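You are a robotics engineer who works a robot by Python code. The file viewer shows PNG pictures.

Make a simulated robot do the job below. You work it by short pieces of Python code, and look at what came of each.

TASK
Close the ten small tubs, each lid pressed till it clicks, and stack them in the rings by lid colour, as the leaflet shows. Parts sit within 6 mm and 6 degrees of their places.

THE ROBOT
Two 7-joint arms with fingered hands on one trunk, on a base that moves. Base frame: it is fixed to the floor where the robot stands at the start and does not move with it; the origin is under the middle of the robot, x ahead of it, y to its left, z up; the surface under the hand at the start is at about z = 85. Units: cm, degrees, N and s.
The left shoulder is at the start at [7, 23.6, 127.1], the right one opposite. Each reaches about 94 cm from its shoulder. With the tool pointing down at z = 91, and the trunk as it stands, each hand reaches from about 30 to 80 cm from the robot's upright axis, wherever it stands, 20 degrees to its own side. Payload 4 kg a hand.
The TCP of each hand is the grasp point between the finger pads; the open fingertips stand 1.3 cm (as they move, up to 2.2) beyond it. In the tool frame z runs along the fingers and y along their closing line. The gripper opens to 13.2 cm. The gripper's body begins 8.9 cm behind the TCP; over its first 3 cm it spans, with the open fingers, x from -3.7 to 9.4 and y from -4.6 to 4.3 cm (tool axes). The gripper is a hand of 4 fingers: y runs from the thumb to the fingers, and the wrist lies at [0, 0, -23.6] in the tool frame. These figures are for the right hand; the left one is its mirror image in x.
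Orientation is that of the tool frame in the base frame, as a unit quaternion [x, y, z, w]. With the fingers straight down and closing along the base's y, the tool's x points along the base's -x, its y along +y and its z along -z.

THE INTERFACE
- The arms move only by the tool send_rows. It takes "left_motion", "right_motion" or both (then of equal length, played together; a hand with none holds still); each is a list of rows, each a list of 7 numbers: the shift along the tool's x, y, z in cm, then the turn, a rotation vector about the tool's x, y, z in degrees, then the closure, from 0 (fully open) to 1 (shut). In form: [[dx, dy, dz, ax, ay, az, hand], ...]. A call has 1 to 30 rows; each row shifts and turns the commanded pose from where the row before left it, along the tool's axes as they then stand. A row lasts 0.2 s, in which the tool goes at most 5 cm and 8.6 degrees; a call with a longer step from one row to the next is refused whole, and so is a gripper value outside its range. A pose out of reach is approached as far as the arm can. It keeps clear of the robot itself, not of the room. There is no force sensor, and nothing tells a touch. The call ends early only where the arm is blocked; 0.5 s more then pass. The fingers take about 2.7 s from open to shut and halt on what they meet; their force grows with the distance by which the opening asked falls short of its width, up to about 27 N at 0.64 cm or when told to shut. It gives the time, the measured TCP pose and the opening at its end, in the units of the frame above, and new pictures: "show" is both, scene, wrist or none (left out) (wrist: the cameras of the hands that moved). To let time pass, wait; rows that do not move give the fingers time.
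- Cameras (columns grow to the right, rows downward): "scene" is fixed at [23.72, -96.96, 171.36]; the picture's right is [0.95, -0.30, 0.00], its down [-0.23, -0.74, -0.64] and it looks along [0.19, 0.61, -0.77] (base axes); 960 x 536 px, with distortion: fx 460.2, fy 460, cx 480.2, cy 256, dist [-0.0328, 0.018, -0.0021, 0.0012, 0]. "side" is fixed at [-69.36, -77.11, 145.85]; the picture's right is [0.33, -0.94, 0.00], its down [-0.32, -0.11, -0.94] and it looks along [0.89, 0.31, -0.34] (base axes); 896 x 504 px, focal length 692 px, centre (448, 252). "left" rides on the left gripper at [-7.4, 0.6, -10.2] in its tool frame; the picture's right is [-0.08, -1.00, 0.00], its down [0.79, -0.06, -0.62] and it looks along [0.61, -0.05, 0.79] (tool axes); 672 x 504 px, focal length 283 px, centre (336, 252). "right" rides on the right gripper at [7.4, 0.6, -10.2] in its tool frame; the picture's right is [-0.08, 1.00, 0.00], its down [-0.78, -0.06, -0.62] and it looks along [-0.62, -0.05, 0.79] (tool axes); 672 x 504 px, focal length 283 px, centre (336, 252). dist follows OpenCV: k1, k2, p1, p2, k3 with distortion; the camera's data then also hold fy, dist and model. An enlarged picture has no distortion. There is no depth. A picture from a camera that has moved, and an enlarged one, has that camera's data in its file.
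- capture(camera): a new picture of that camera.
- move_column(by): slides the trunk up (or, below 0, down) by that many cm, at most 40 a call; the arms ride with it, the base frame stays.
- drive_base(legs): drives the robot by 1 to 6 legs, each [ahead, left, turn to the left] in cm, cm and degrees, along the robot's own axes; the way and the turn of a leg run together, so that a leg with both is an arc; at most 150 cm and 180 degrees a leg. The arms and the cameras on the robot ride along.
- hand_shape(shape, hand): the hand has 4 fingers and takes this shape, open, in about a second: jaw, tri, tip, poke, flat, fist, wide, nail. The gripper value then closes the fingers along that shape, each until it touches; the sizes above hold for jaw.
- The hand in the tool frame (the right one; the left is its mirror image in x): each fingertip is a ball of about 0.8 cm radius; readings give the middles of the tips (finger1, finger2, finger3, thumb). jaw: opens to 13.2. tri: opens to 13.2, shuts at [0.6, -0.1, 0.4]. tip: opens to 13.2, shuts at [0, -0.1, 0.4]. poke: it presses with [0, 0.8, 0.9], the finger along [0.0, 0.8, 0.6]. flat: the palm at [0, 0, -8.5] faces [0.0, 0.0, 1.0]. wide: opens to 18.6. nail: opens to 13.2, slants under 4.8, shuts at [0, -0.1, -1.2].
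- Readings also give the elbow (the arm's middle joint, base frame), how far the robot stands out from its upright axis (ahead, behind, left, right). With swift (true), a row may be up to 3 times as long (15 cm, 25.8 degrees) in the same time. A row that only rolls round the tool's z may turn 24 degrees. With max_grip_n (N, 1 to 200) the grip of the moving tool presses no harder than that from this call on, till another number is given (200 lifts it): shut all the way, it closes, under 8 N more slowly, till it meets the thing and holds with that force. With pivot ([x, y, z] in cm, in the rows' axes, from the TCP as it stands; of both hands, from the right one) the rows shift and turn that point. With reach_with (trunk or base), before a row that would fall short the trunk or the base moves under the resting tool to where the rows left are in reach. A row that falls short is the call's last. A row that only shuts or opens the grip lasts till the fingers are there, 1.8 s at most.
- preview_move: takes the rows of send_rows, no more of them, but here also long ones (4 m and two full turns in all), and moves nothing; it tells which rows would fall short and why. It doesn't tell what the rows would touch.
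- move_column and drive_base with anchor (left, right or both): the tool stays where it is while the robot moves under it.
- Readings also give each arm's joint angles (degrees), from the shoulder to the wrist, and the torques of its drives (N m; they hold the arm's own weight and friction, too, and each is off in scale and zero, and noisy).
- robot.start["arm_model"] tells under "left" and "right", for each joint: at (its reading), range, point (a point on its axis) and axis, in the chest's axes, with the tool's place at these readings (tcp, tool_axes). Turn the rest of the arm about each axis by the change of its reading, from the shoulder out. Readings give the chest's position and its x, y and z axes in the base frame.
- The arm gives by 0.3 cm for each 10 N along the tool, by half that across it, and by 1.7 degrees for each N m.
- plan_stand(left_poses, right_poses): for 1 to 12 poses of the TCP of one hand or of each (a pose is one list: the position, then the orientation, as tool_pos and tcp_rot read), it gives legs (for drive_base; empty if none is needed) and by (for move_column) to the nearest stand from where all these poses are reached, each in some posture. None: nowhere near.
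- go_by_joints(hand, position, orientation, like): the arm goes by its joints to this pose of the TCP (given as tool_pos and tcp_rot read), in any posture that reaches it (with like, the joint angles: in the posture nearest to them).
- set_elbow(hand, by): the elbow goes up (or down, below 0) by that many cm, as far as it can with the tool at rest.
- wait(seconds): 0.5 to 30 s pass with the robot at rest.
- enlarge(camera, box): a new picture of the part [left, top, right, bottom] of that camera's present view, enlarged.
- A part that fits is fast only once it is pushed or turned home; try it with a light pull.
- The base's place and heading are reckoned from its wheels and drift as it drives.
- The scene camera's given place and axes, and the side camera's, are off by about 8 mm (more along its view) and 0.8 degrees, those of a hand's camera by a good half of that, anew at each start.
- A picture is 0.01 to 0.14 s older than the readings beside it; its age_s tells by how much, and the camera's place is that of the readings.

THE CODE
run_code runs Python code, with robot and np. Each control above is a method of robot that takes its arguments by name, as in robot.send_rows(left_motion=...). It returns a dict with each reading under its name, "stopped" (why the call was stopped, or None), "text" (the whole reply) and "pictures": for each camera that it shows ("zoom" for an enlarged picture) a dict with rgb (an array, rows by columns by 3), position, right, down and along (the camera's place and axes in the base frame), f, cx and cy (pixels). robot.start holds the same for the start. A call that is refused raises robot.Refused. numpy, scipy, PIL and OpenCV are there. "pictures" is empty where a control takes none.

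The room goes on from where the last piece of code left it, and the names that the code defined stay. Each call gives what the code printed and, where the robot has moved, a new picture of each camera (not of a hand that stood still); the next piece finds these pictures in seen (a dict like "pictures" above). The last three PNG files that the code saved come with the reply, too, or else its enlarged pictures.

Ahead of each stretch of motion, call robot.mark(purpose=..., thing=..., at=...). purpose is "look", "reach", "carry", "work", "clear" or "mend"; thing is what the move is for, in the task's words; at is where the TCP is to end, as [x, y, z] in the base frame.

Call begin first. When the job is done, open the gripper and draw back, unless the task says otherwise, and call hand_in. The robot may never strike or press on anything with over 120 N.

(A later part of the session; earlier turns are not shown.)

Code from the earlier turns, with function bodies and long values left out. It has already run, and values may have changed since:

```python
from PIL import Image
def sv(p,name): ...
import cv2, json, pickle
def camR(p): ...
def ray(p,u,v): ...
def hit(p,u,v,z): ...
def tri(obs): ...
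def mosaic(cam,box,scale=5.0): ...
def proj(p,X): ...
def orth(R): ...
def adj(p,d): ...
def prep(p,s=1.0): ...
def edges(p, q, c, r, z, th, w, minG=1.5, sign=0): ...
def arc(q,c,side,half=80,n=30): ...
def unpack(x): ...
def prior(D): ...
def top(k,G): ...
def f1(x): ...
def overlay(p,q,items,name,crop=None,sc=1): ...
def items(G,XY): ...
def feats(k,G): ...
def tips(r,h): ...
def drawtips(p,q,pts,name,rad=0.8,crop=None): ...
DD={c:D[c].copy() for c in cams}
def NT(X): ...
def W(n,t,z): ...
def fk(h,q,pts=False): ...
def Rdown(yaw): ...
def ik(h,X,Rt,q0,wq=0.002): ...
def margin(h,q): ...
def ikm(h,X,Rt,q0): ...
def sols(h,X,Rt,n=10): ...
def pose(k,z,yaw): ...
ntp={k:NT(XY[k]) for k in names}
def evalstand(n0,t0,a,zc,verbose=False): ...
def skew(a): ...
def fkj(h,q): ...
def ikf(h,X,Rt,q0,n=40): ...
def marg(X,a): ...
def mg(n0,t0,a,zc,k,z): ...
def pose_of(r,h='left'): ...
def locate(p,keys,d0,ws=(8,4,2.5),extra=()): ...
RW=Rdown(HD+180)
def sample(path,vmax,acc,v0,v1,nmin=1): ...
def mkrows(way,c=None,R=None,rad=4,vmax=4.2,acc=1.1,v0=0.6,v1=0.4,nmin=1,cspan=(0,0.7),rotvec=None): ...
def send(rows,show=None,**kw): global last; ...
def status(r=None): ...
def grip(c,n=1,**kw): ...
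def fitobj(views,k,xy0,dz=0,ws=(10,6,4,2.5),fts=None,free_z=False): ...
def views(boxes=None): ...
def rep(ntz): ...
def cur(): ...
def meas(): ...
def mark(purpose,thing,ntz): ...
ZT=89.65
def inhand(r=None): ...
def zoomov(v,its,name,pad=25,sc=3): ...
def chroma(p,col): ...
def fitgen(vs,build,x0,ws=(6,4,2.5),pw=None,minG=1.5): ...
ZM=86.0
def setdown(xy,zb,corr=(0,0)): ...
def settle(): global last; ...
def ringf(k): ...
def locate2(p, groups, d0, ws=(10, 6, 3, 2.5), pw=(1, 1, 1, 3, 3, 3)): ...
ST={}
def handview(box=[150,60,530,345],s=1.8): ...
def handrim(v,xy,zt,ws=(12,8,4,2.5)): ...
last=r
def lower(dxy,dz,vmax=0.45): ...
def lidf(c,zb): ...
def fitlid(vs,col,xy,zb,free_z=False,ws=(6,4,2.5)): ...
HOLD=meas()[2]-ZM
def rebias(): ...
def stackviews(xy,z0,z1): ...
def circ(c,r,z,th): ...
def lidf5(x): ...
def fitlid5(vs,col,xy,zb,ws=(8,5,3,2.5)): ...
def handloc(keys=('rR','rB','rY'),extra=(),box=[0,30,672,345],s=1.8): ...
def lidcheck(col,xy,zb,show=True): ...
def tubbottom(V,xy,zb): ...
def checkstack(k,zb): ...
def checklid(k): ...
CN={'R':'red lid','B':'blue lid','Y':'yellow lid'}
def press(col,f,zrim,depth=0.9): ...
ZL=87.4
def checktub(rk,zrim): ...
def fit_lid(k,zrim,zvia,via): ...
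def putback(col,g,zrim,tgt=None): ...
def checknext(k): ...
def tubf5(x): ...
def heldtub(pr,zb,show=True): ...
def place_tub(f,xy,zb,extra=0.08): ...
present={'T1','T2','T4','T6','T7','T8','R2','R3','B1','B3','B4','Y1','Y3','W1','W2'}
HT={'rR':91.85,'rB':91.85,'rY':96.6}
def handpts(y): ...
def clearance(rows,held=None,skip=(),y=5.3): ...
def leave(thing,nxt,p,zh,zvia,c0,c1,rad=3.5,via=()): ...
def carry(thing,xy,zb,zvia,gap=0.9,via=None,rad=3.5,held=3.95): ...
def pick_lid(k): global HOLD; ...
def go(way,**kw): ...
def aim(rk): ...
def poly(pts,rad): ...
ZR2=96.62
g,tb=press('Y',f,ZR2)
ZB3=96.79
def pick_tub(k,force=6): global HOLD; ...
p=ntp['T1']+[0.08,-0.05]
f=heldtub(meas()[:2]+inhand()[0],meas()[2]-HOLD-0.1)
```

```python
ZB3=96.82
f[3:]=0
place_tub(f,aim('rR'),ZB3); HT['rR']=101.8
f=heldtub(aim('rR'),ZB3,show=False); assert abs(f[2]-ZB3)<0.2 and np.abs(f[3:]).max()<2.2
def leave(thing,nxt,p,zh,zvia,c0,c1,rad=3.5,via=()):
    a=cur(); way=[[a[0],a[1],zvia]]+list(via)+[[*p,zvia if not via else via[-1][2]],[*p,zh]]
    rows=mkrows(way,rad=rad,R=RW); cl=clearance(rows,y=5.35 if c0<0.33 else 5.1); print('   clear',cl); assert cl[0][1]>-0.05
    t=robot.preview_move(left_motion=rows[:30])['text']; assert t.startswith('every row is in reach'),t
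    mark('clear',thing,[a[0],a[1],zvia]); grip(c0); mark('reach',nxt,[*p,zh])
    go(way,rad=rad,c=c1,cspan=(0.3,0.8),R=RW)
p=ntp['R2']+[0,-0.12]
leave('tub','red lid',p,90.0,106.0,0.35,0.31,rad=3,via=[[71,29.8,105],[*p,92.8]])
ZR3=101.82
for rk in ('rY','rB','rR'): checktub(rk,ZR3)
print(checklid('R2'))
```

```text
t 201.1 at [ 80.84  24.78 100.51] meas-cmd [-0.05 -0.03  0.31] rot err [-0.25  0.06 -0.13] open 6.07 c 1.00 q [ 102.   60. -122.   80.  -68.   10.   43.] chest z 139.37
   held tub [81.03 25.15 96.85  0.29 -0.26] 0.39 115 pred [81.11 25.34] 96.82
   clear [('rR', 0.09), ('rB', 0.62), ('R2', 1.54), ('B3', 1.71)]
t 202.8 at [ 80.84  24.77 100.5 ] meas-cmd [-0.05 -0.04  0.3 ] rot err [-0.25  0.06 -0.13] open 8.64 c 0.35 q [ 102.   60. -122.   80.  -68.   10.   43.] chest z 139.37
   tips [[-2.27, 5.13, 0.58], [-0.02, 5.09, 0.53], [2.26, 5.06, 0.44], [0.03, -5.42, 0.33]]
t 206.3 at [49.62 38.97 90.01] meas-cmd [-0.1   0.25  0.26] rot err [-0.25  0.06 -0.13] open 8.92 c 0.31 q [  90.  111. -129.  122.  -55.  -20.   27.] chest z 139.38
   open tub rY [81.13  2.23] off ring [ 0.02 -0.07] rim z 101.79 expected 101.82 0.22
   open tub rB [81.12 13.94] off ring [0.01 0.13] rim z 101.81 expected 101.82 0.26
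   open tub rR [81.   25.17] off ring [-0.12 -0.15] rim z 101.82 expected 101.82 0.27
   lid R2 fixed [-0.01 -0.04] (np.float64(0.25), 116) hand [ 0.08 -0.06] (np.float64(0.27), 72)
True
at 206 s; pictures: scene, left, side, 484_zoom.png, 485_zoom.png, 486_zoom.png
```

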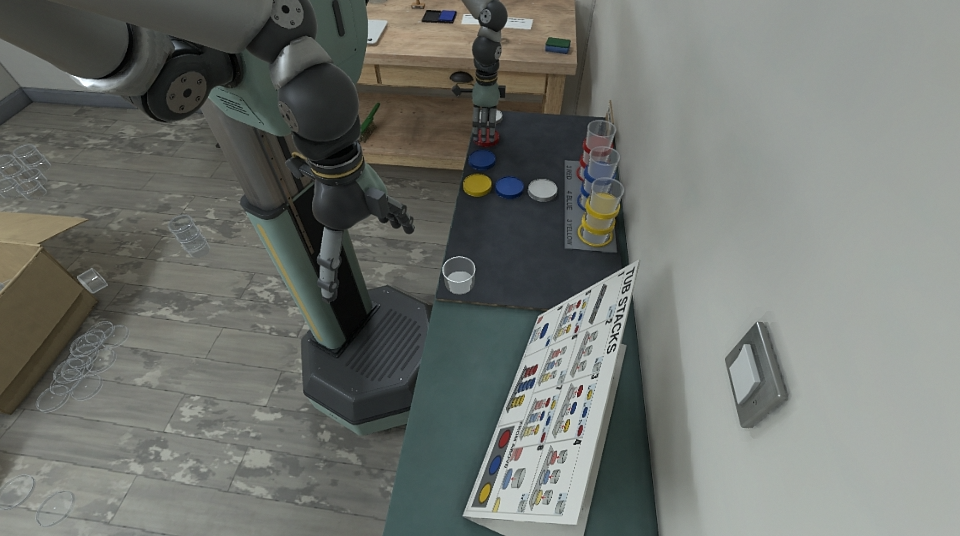

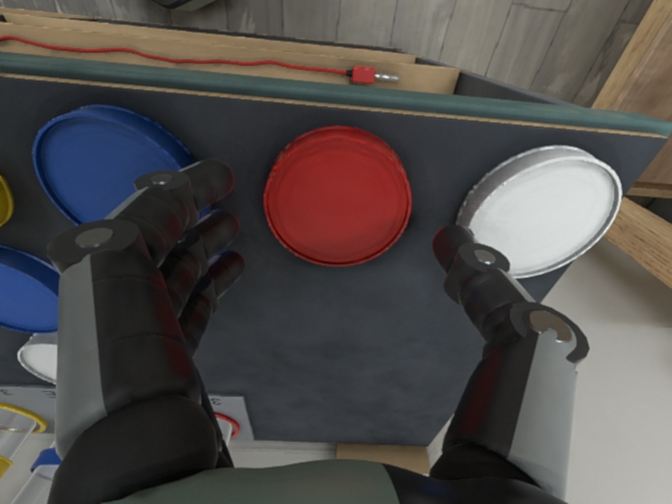

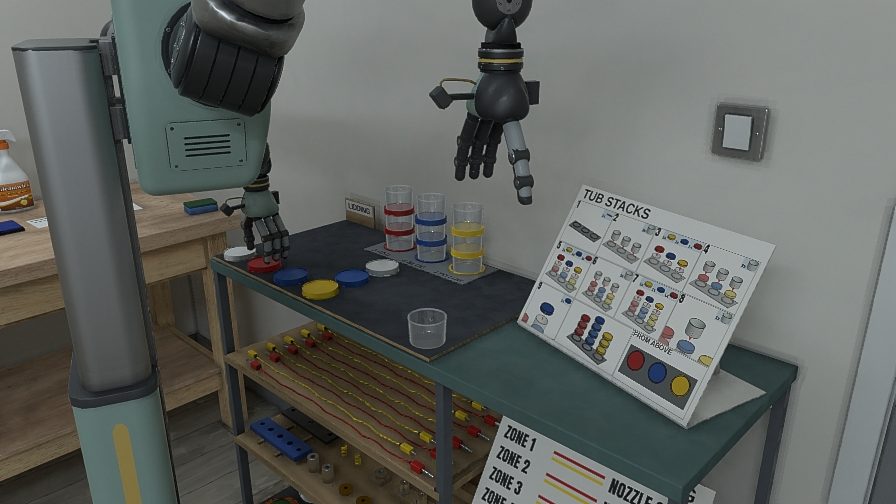

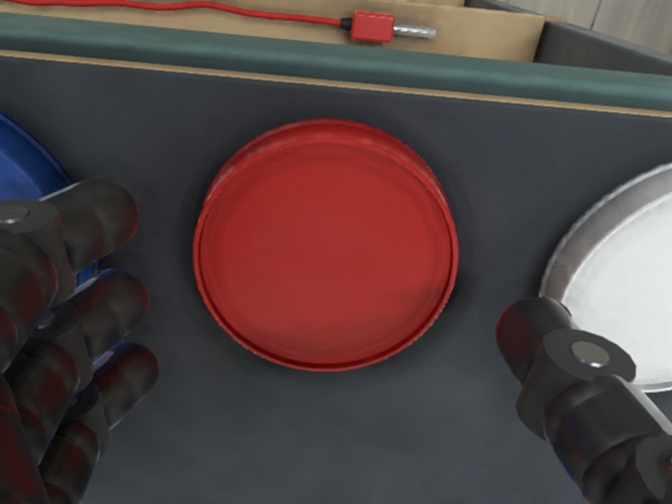

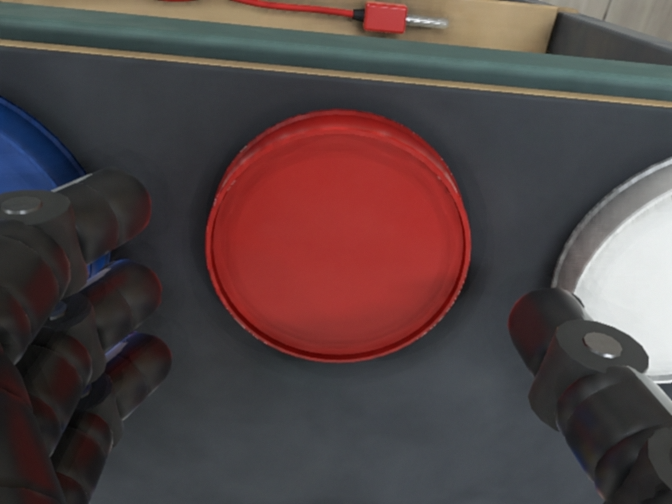

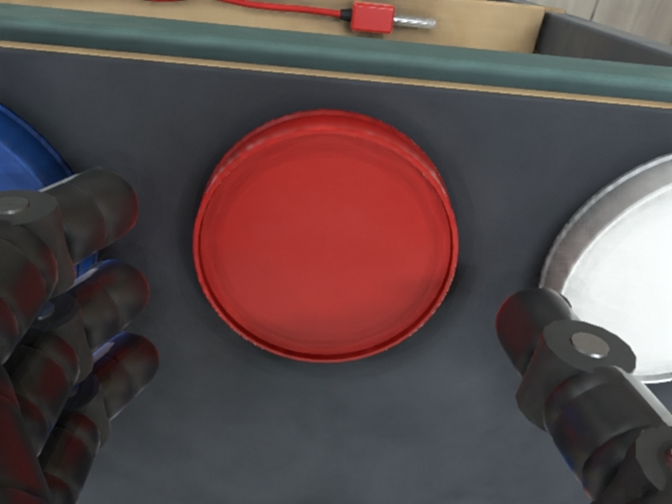

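```python
def press(col,f,zrim,depth=0.85):
    rk='r'+col; xy=ST[rk]; seat=zrim-1.0; a=cur(); b=a+np.r_[xy-f[:2],0]; dz=f[2]-seat; comp=np.array([-0.04,0.1,0])
    mark('work',CN[col],b-[0,0,dz])
    go([b-[0,0,0.3],b-[0,0,dz-0.05],b+comp-[0,0,dz+depth]],vmax=0.42,v0=0.3,v1=0.25,rad=0.1)
    g,V=lidcheck(col,xy,seat,show=False); print('   seat',round(g[2]-seat,2),'torques',last['left_joint torques'])
    assert g[2]-seat<0.1 and np.abs(g[3:]).max()<1.5,g
    a=cur(); e=a-comp+[0,0,depth+0.65]; mark('work',CN[col],e); go([a-comp+[0,0,depth],e],vmax=0.5,v0=0.4,v1=0.3,rad=0.1)
    g,V=lidcheck(col,xy,seat+0.4); tb=tubbottom(V,g[:2],g[2]-4.05); print('   pulled by',round(g[2]-seat,2),'tub bottom rose',round(tb[0][2]-(zrim-5.05),2),tb[1:])
    return g,tb
pick_lid('R2')
f=fit_lid('R2',ZR3,104.7,[90.5,[71,29.5,104.7]])
g,tb=press('R',f,ZR3)
```

```text
t 207.4 at [49.85 38.76 87.4 ] meas-cmd [0.01 0.14 0.26] rot err [-0.25  0.06 -0.02] open 8.92 c 0.31 q [  82.  105. -130.  119.  -45.  -19.   28.] chest z 139.38
t 208.7 at [49.84 38.75 87.43] meas-cmd [0.01 0.14 0.29] rot err [-0.34 -0.07 -0.02] open 7.12 c 1.00 q [  82.  105. -130.  119.  -45.  -19.   28.] chest z 139.37
   tips [[-2.23, 3.91, 0.46], [-0.11, 4.36, 0.51], [2.26, 3.82, 0.56], [-0.03, -5.12, 0.35]]
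   clear [('rR', 0.81), ('B3', 1.4), ('W1', 1.64), ('rB', 2.11)]
t 211.8 at [ 81.    24.77 103.92] meas-cmd [0.   0.05 0.17] rot err [-0.25  0.06 -0.02] open 6.77 c 1.00 q [ 103.   61. -117.   81.  -75.    9.   42.] chest z 139.22
   held at [80.89 25.07] target [81.   25.17] bottom 102.59 r 3.7
   lid (array([ 81.04,  25.05, 102.75,  -0.28,   0.  ]), np.float64(0.36), 89)
   rim below [-0.11 -0.09] 0.43 63
t 213.5 at [ 80.91  24.84 101.85] meas-cmd [-0.   -0.1   0.88] rot err [-0.4  -0.32  0.12] open 6.72 c 1.00 q [ 100.   61. -117.   80.  -72.    8.   42.] chest z 139.26
   lid (array([ 80.99,  25.16, 100.66,   0.21,  -0.01]), np.float64(0.32), 91)
   seat -0.16 torques [13.55, -0.18, 7.01, -0.47, -0.16, 0.22, 0.16]
t 214.7 at [ 81.02  24.95 102.67] meas-cmd [0.07 0.12 0.2 ] rot err [-0.34 -0.07 -0.13] open 6.72 c 1.00 q [ 101.   61. -117.   80.  -74.    8.   41.] chest z 139.25
   lid (array([ 80.99,  25.18, 101.43,  -0.15,  -0.08]), np.float64(0.26), 89)
   pulled by 0.61 tub bottom rose 0.59 (np.float64(0.25), 75)
at 215 s; pictures: scene, left, side, a.png
```

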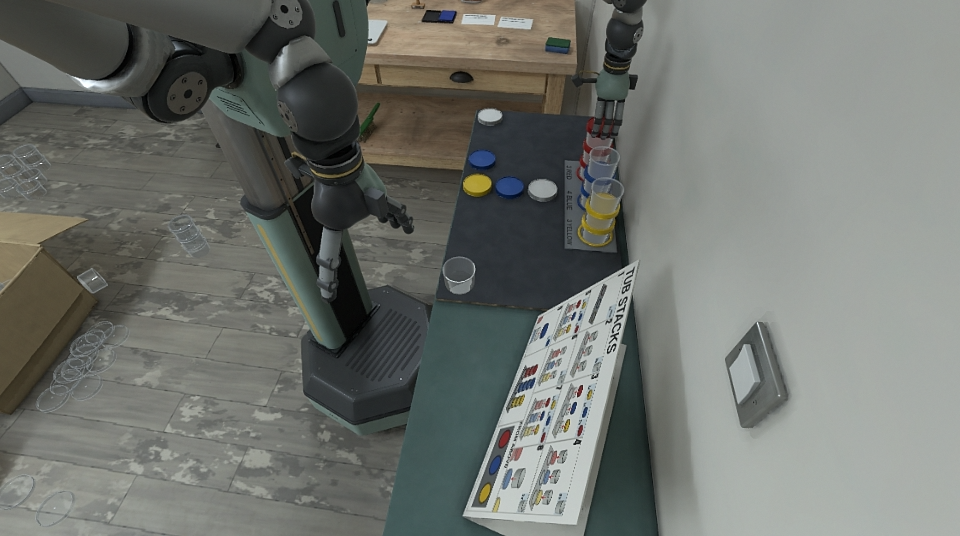

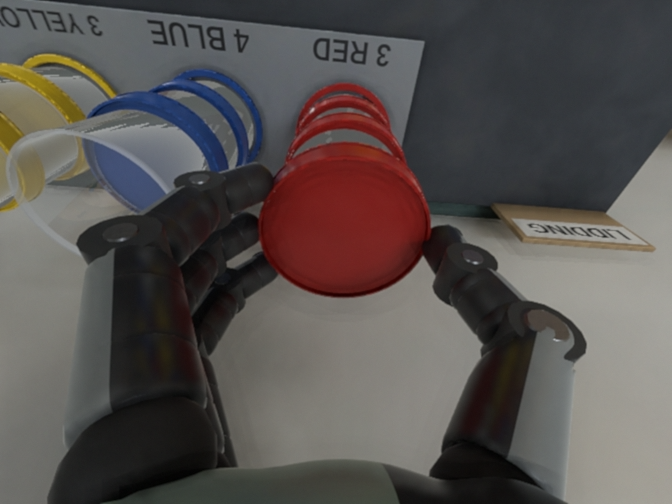

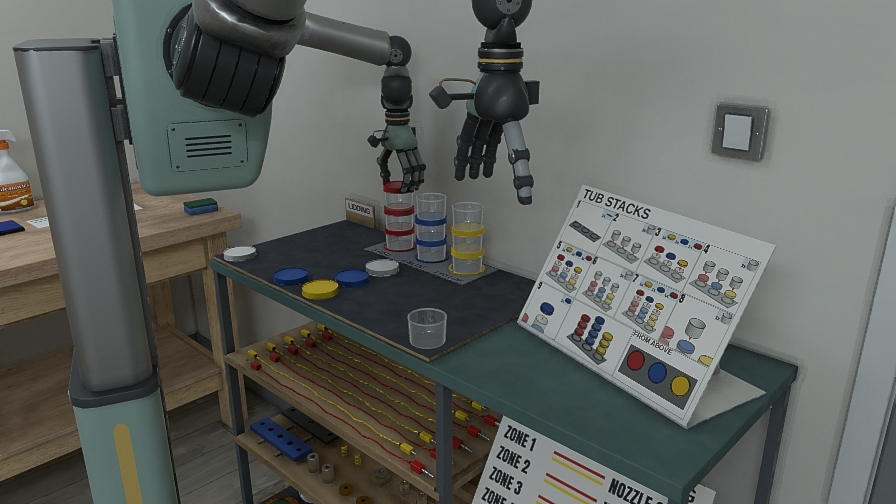

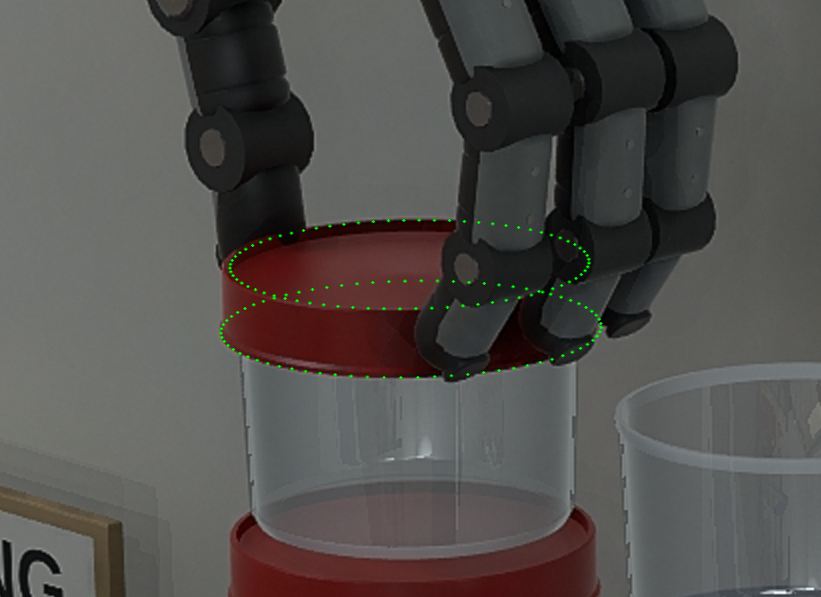

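```python
putback('R',g,ZR3,aim('rR')); HT['rR']=102.25
p=ntp['B4']+[0,-0.12]
leave('red lid','blue lid',p,90.0,105.8,0.31,0.31,rad=3,via=[[71,21.5,104.8],[*p,93.5]])
checkstack('rR',ZR3-1); checktub('rB',ZR3)
assert checklid('B4')
pick_lid('B4')
f=fit_lid('B4',ZR3,104.7,[91.5,[71,15.3,104.7]])
g,tb=press('B',f,ZR3)
```

```text
t 215.7 at [ 81.13  25.22 102.02] meas-cmd [0.05 0.23 0.26] rot err [-0.34 -0.07 -0.13] open 6.72 c 1.00 q [ 100.   61. -117.   80.  -73.    8.   41.] chest z 139.25
   clear [('rR', 0.52), ('rB', 0.84), ('B4', 1.68), ('Y3', 4.12)]
t 217.3 at [ 81.09  25.23 102.  ] meas-cmd [0.01 0.23 0.24] rot err [-0.34 -0.07 -0.13] open 9.0 c 0.31 q [ 100.   61. -117.   80.  -73.    8.   41.] chest z 139.25
   tips [[-2.28, 5.29, 0.55], [-0.04, 5.3, 0.46], [2.27, 5.25, 0.46], [0.07, -5.53, 0.39]]
t 220.0 at [58.43 16.88 90.21] meas-cmd [-0.08  0.21  0.46] rot err [-0.22 -0.05 -0.13] open 9.0 c 0.31 q [  86.   65. -123.  120.  -57.  -19.   72.] chest z 139.51
   stack rR (array([ 81.14,  25.48, 100.79,   0.04,  -0.14]), np.float64(0.24), 149) off ring [0.02 0.15]
   open tub rB [81.12 13.94] off ring [0.01 0.13] rim z 101.82 expected 101.82 0.25
   lid B4 fixed [0. 0.] (np.float64(0.26), 101) hand [0.05 0.03] (np.float64(0.65), 44)
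t 221.0 at [58.44 16.83 87.2 ] meas-cmd [-0.17  0.24  0.2 ] rot err [-0.34 -0.07 -0.13] open 9.0 c 0.31 q [  82.   63. -124.  116.  -53.  -20.   70.] chest z 139.51
t 223.1 at [58.4  16.65 87.21] meas-cmd [-0.21  0.06  0.21] rot err [-0.34 -0.07 -0.02] open 6.84 c 1.00 q [  82.   63. -124.  116.  -53.  -20.   70.] chest z 139.51
   tips [[-2.27, 3.53, 0.39], [0.01, 4.28, 0.54], [2.24, 3.72, 0.51], [0.02, -4.85, 0.29]]
   clear [('rB', 0.63), ('W2', 1.0), ('Y3', 1.02), ('rR', 2.29)]
t 226.1 at [ 80.87  13.63 103.69] meas-cmd [-0.03  0.1   0.16] rot err [-0.25  0.06  0.01] open 6.77 c 1.00 q [ 103.   48. -120.   82.  -71.   12.   56.] chest z 139.22
   held at [81.   14.01] target [81.12 13.94] bottom 102.58 r 3.74
   lid (array([ 81.1 ,  13.95, 102.6 ,  -0.53,   0.34]), np.float64(0.23), 84)
   rim below [-0.13 -0.08] 0.45 63
t 227.9 at [ 81.01  13.44 101.75] meas-cmd [ 0.13 -0.18  0.85] rot err [-0.4  -0.32 -0.13] open 6.72 c 1.00 q [ 101.   48. -120.   81.  -69.   10.   55.] chest z 139.08
   lid (array([ 81.15,  13.87, 100.65,  -0.3 ,   0.34]), np.float64(0.2), 75)
   seat -0.17 torques [17.83, 0.97, 6.8, -1.72, 0.01, 0.09, 0.05]
t 229.7 at [ 80.95  13.64 102.76] meas-cmd [0.03 0.12 0.36] rot err [-0.36  0.04 -0.13] open 6.73 c 1.00 q [ 102.   48. -121.   82.  -69.   11.   56.] chest z 139.35
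   lid (array([ 81.13,  13.96, 101.49,  -0.49,   0.3 ]), np.float64(0.26), 83)
   pulled by 0.67 tub bottom rose 0.65 (np.float64(0.23), 74)
at 230 s; pictures: scene, left, side, a.png
```

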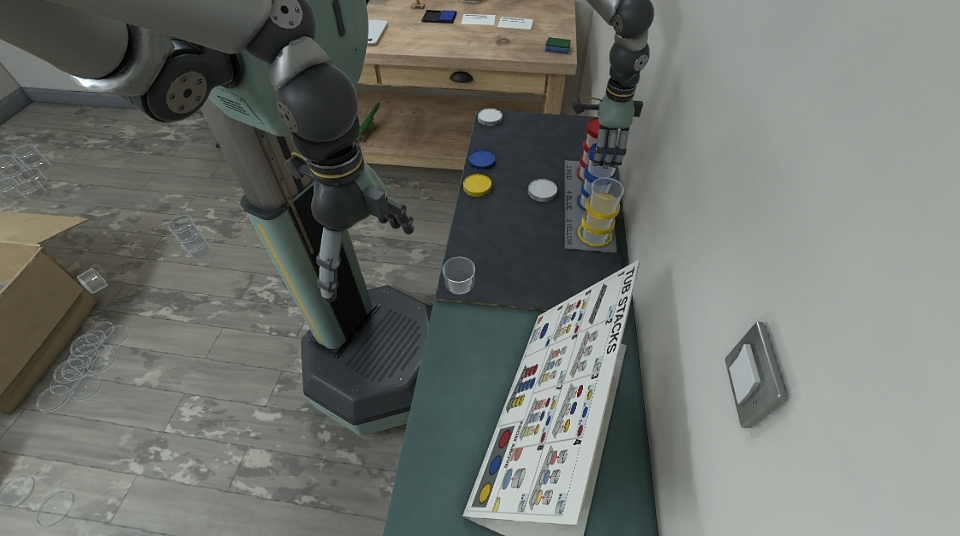

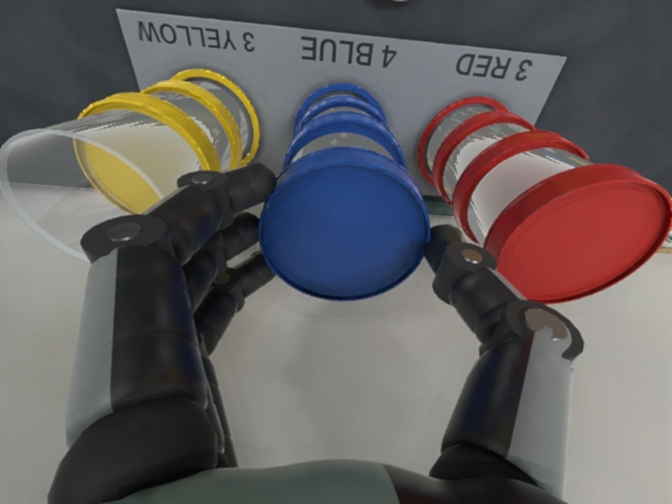

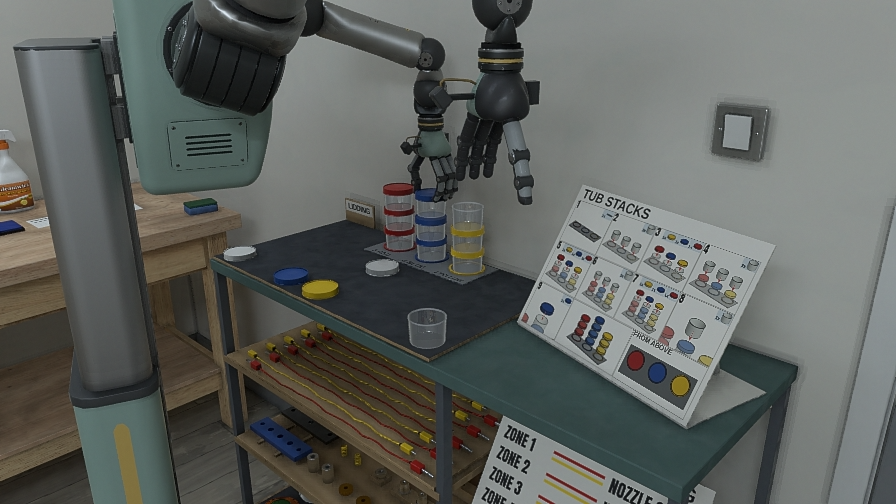

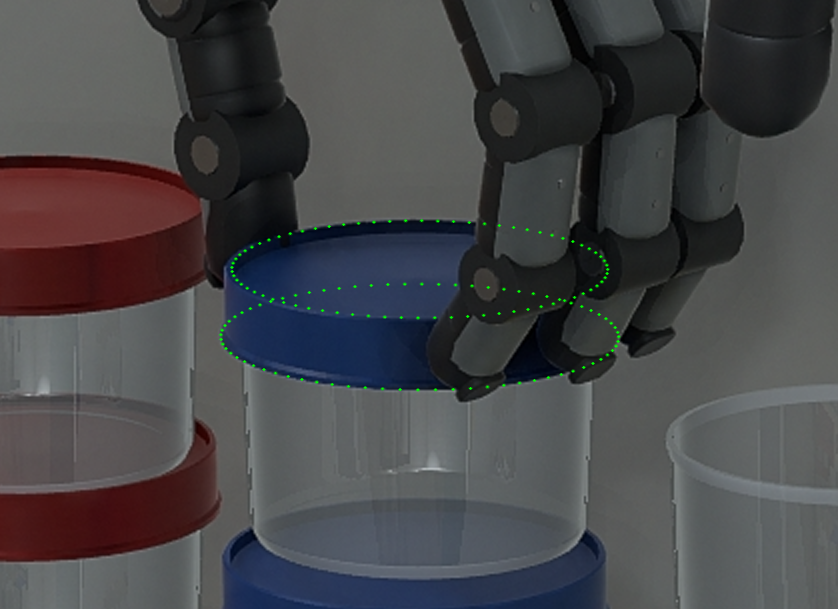

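```python
def pick_lid(k):
    global HOLD
    p=ntp[k]+[0.03,-0.12]+0.7*(cur()-meas())[:2]; mark('reach',CN[k[0]],[*p,ZL])
    go([[*p,ZL+0.03]],vmax=1.1,v1=0.3); grip(1.0,max_grip_n=15); HOLD=meas()[2]-ZM-0.1; present.discard(k)
    o,rr=inhand(); assert 3.6<rr<4.1 and np.linalg.norm(o)<0.7,(o,rr)
putback('B',g,ZR3,aim('rB')); HT['rB']=102.25
p=ntp['Y3']+[0,-0.12]
leave('blue lid','yellow lid',p,90.0,105.8,0.31,0.31,rad=3,via=[[71,14.8,104.8],[*p,92.8]])
checkstack('rB',ZR3-1); checktub('rY',ZR3)
assert checklid('Y3')
pick_lid('Y3')
f=fit_lid('Y3',ZR3,104.7,[90.5,[70.5,7.0,104.7]])
g,tb=press('Y',f,ZR3)
```

```text
t 230.6 at [ 80.82  13.49 102.  ] meas-cmd [-0.04  0.03  0.37] rot err [-0.36  0.04 -0.13] open 6.73 c 1.00 q [ 101.   48. -121.   82.  -69.   11.   56.] chest z 139.35
   clear [('rB', 0.5), ('rY', 0.81), ('rR', 1.12), ('B3', 1.65)]
t 232.2 at [ 80.81  13.5  102.  ] meas-cmd [-0.05  0.04  0.37] rot err [-0.36  0.04 -0.13] open 9.2 c 0.31 q [ 101.   48. -121.   82.  -69.   11.   56.] chest z 139.35
   tips [[-2.24, 5.39, 0.59], [0.03, 5.27, 0.48], [2.29, 5.41, 0.56], [0.02, -5.65, 0.42]]
t 235.5 at [49.53 16.8  90.13] meas-cmd [-0.16  0.12  0.38] rot err [-0.36  0.04 -0.13] open 9.19 c 0.31 q [  80.   67. -123.  133.  -59.  -31.   81.] chest z 139.28
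   stack rB (array([ 80.98,  13.84, 100.8 ,   0.09,  -0.  ]), np.float64(0.24), 144) off ring [-0.14  0.03]
   open tub rY [81.13  2.23] off ring [ 0.02 -0.07] rim z 101.79 expected 101.82 0.23
   lid Y3 fixed [-0.02 -0.04] (np.float64(0.28), 102) hand [-0.08 -0.06] (np.float64(0.75), 61)
t 236.4 at [49.82 16.8  87.5 ] meas-cmd [-0.07  0.13  0.32] rot err [-0.36  0.04 -0.13] open 9.19 c 0.31 q [  76.   65. -123.  129.  -54.  -32.   77.] chest z 139.28
t 238.1 at [49.82 16.79 87.53] meas-cmd [-0.06  0.12  0.35] rot err [-0.36  0.04 -0.13] open 7.01 c 1.00 q [  76.   65. -123.  129.  -54.  -32.   77.] chest z 139.28
   tips [[-2.37, 3.78, 0.57], [0.07, 4.44, 0.45], [2.36, 3.73, 0.57], [0.0, -5.14, 0.48]]
   clear [('rY', 0.87), ('B3', 1.54), ('rB', 2.65), ('W2', 8.19)]
t 241.4 at [ 81.17   1.71 104.29] meas-cmd [ 0.07 -0.06  0.44] rot err [-0.11 -0.02 -0.02] open 6.75 c 1.00 q [ 101.   32. -118.   74.  -71.   15.   65.] chest z 139.19
   held at [81.12  2.04] target [81.13  2.23] bottom 102.86 r 3.7
   lid (array([ 81.14,   2.08, 102.95,  -0.27,   0.19]), np.float64(0.26), 90)
   rim below [-0.17 -0.01] 0.63 66
t 243.3 at [ 80.95   1.81 102.13] meas-cmd [-0.09 -0.21  1.26] rot err [-0.24 -0.52 -0.02] open 6.67 c 1.00 q [  99.   32. -118.   74.  -69.   13.   64.] chest z 139.3
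   lid (array([ 81.01,   2.15, 100.66,   0.28,   0.21]), np.float64(0.25), 85)
   seat -0.16 torques [16.56, 0.54, 5.43, -1.4, -0.05, 0.33, -0.01]
t 244.4 at [ 80.98   2.06 102.66] meas-cmd [-0.11  0.14  0.29] rot err [-0.2  -0.16 -0.02] open 6.67 c 1.00 q [  99.   32. -118.   74.  -70.   14.   64.] chest z 139.18
   lid (array([ 81.02,   2.33, 101.09,  -0.04,   0.37]), np.float64(0.24), 84)
   pulled by 0.27 tub bottom rose 0.25 (np.float64(0.03), 75)
at 244 s; pictures: scene, left, side, a.png
```

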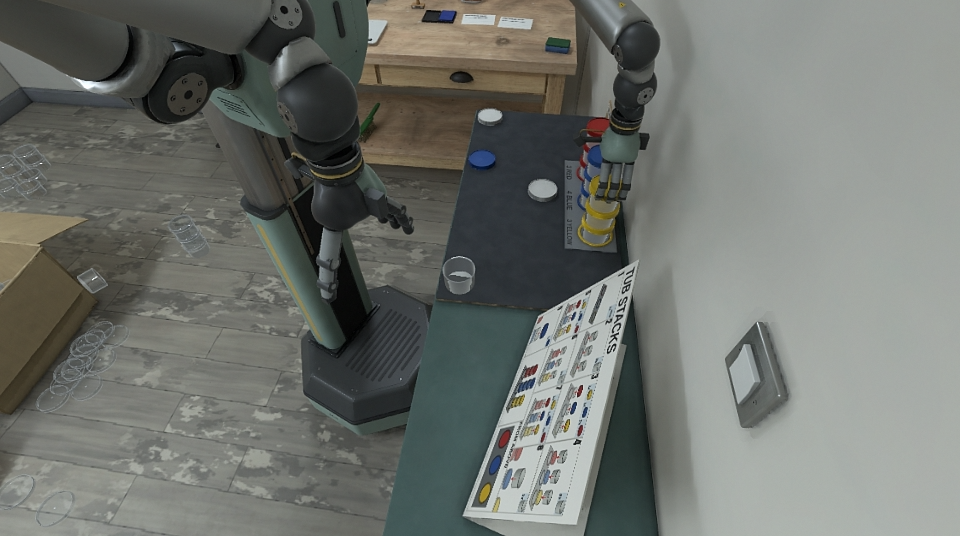

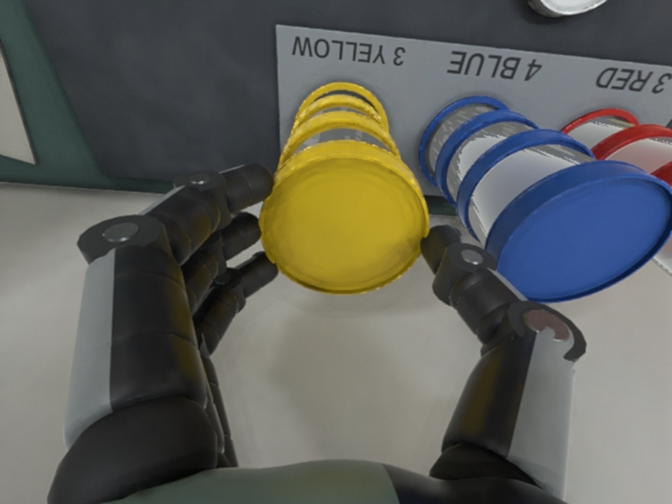

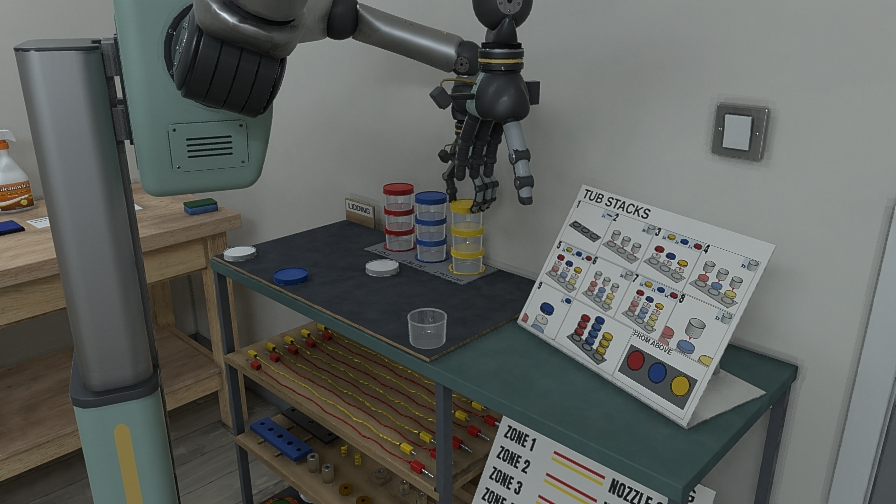

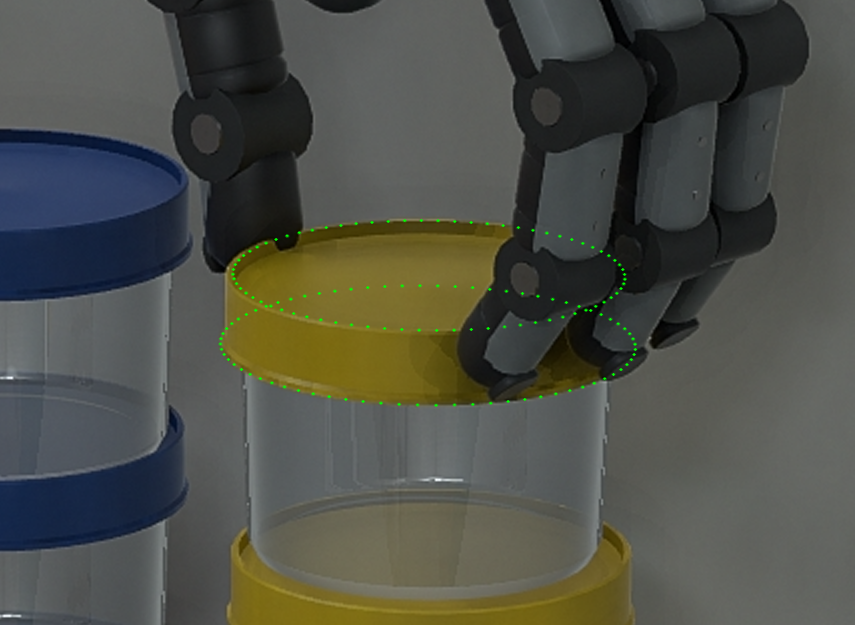

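```python
m=mosaic('side',[410,195,490,265],6); q=adj(m,DD['side'])
def strip(xy,zc):
    # picture column through the stack's axis, near side and far side
    u=proj(q,W(*xy,zc))[0]; im=m['rgb'][int(u[1]-50):int(u[1]+55),int(u[0]-115):int(u[0]+115)]
    return cv2.resize(im,None,fx=4,fy=4,interpolation=cv2.INTER_CUBIC)
Image.fromarray(np.concatenate([strip(ntp['rY'],96.8),strip(ntp['rY'],91.63),strip(ntp['rB'],96.8)],0)).save('a.png')
```

```text
at 244 s; pictures: a.png
```

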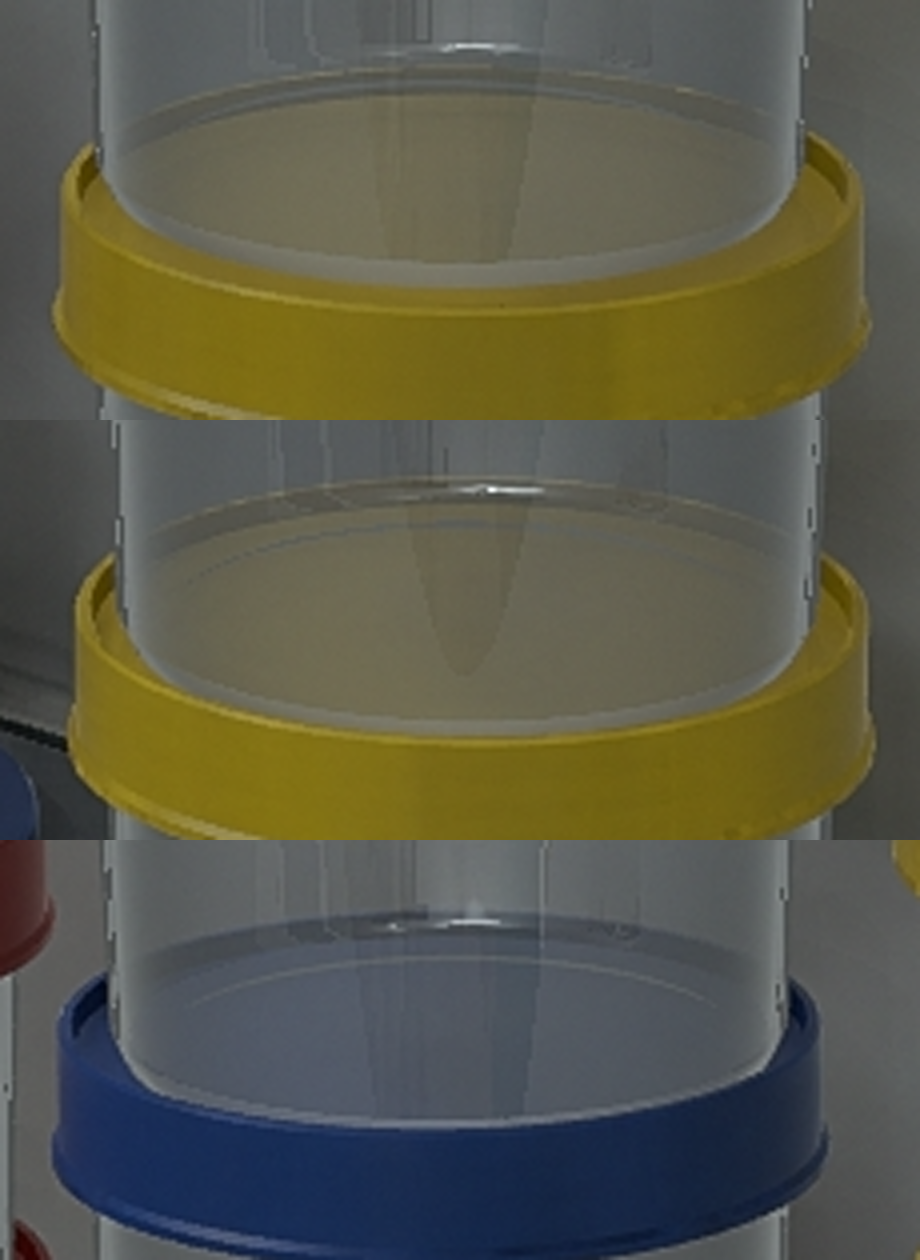

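```python
putback('Y',g,ZR3,aim('rY')); HT['rY']=102.25
p=ntp['T6']+[0.1,-0.05]
leave('yellow lid','tub',p,93.8,105.8,0.31,0.35,rad=3,via=[[71,-3.7,104.8],[*p,97]])
checkstack('rY',ZR3-1); checkstack('rB',ZR3-1)
assert checknext('T6')
pick_tub('T6')
ZB4=101.98
carry('tub',aim('rB'),ZB4,104.7,gap=1.15,via=[91.0,[70.5,10.5,104.7]],rad=4.5,held=3.65)
f=heldtub(meas()[:2]+inhand()[0],meas()[2]-HOLD-0.1)
```

```text
t 245.2 at [ 81.07   1.96 102.39] meas-cmd [-0.09  0.14  0.38] rot err [-0.2  -0.16 -0.02] open 6.67 c 1.00 q [  99.   32. -118.   74.  -69.   13.   64.] chest z 139.19
   clear [('rY', 0.37), ('rB', 1.24), ('T6', 1.98), ('rR', 12.57)]
t 246.8 at [ 81.07   1.98 102.41] meas-cmd [-0.09  0.16  0.4 ] rot err [-0.2  -0.16 -0.02] open 9.18 c 0.31 q [  99.   32. -118.   74.  -69.   13.   64.] chest z 139.19
   tips [[-2.29, 5.28, 0.61], [0.0, 5.31, 0.46], [2.29, 5.43, 0.57], [-0.07, -5.63, 0.41]]
t 250.1 at [ 49.58 -16.05  93.97] meas-cmd [-0.16  0.25  0.42] rot err [-0.18 -0.27 -0.02] open 8.62 c 0.35 q [  86.    7. -112.  103.  -69.   -9.  117.] chest z 139.34
   stack rY (array([ 81.06,   2.23, 100.81,   0.12,  -0.04]), np.float64(0.25), 140) off ring [-0.05 -0.07]
   stack rB (array([ 80.98,  13.87, 100.78,   0.27,  -0.06]), np.float64(0.26), 99) off ring [-0.13  0.06]
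   tub T6 fixed [-0.   -0.01] 0.24 hand [-0.08  0.09] (np.float64(3.65), np.float64(0.23))
t 251.8 at [ 49.7  -16.28  89.68] meas-cmd [-0.19  0.13  0.28] rot err [-0.18 -0.27 -0.02] open 8.62 c 0.35 q [  83.    6. -116.   98.  -65.  -11.  114.] chest z 139.04
t 253.5 at [ 49.7  -16.28  89.68] meas-cmd [-0.19  0.13  0.28] rot err [-0.18 -0.27 -0.02] open 6.43 c 1.00 q [  83.    6. -116.   98.  -65.  -11.  114.] chest z 139.04
   tips [[-2.25, 3.22, 0.48], [0.06, 4.11, 0.46], [2.31, 3.26, 0.46], [0.02, -4.69, 0.47]]
   clear [('rB', 0.88), ('rY', 3.92), ('rR', 4.04), ('W2', 14.89)]
t 257.2 at [ 80.96  13.57 106.76] meas-cmd [0.05 0.18 0.2 ] rot err [-0.2  -0.16 -0.02] open 6.08 c 1.00 q [ 108.   48. -122.   84.  -72.   14.   57.] chest z 139.29
   held at [80.86 13.97] target [81.05 13.84] bottom 103.08 r 3.44
   held tub [ 81.04  13.89 103.26   0.06   0.89] 0.24 117 pred [80.86 13.97] 102.98
at 257 s; pictures: scene, left, side, a.png, b.png
```

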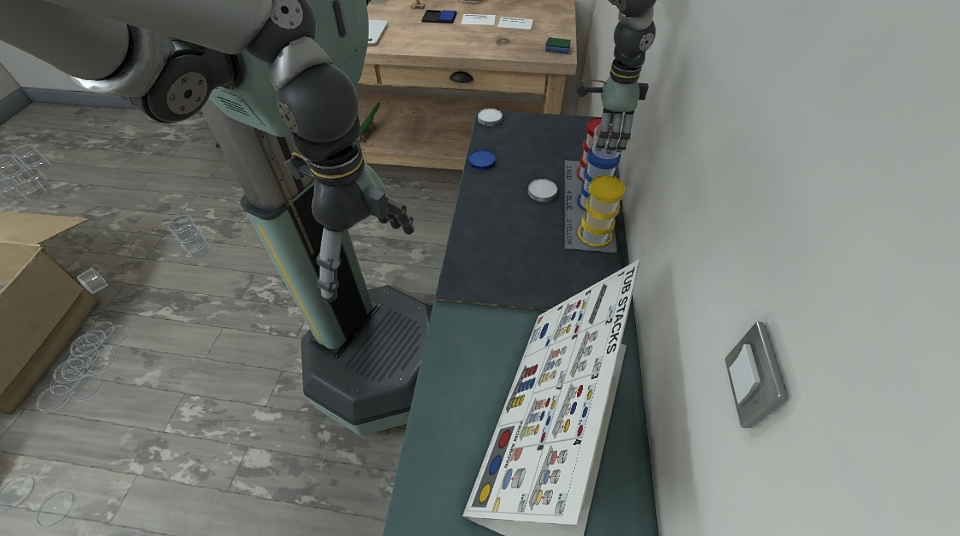

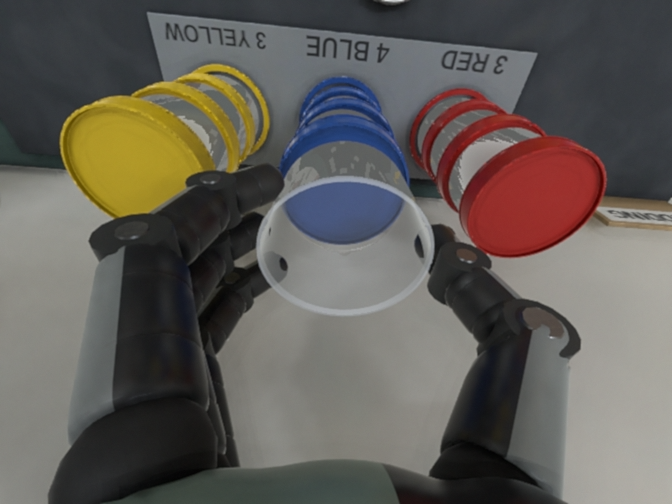

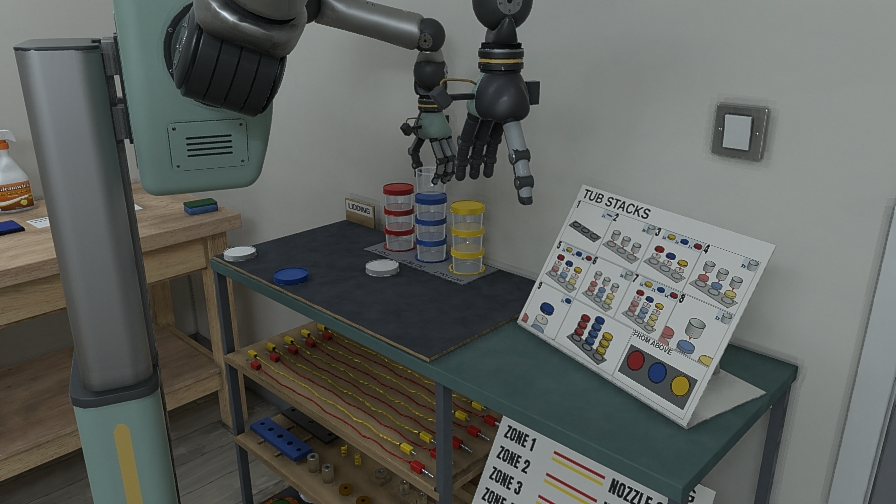

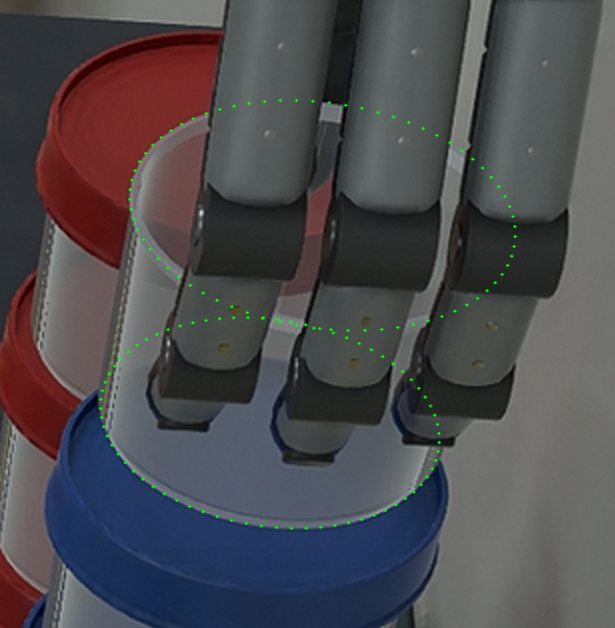

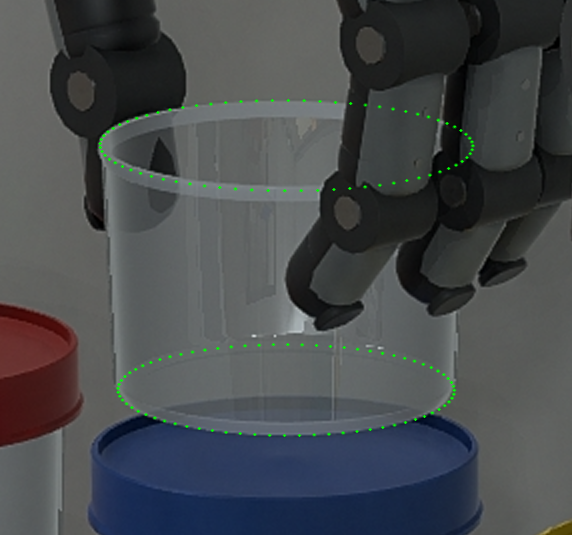

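```python
place_tub(f,aim('rB'),ZB4); HT['rB']=107.0
f=heldtub(aim('rB'),ZB4,show=False); assert abs(f[2]-ZB4)<0.2 and np.abs(f[3:]).max()<2
p=ntp['B3']+[0.1,-0.12]
leave('tub','blue lid',p,90.0,111.2,0.35,0.31,rad=3,via=[[71,18.3,110.2],[*p,92.8]])
V,ZR4=checktub('rB',ZB4+5); print(checklid('B3')); sv(V[1][0],'a.png')
```

```text
t 258.6 at [ 80.94  13.46 105.64] meas-cmd [0.03 0.13 0.44] rot err [-0.2  -0.16 -0.02] open 6.08 c 1.00 q [ 108.   47. -124.   83.  -70.   14.   57.] chest z 139.08
   held tub [ 81.08  13.95 101.92  -0.13   0.47] 0.29 113 pred [81.05 13.84] 101.98
   clear [('rB', 0.13), ('B3', 1.54), ('rY', 2.32), ('rR', 2.75)]
t 260.9 at [ 80.97  13.5  105.51] meas-cmd [0.05 0.17 0.31] rot err [-0.2  -0.16 -0.02] open 8.59 c 0.35 q [ 108.   47. -124.   84.  -70.   14.   57.] chest z 139.07
   tips [[-2.29, 5.08, 0.52], [0.03, 5.08, 0.5], [2.29, 4.99, 0.48], [0.0, -5.35, 0.32]]
t 264.3 at [49.71 27.81 90.08] meas-cmd [-0.08  0.11  0.33] rot err [-0.2  -0.16 -0.02] open 8.92 c 0.31 q [  94.   91. -139.  131.  -53.  -28.   53.] chest z 139.4
   open tub rB [81.05 13.91] off ring [-0.06  0.1 ] rim z 107.0 expected 106.98 0.28
   lid B3 fixed [ 0.01 -0.01] (np.float64(0.24), 103) hand [0.05 0.05] (np.float64(0.68), 72)
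True
at 264 s; pictures: scene, left, side, a.png
```

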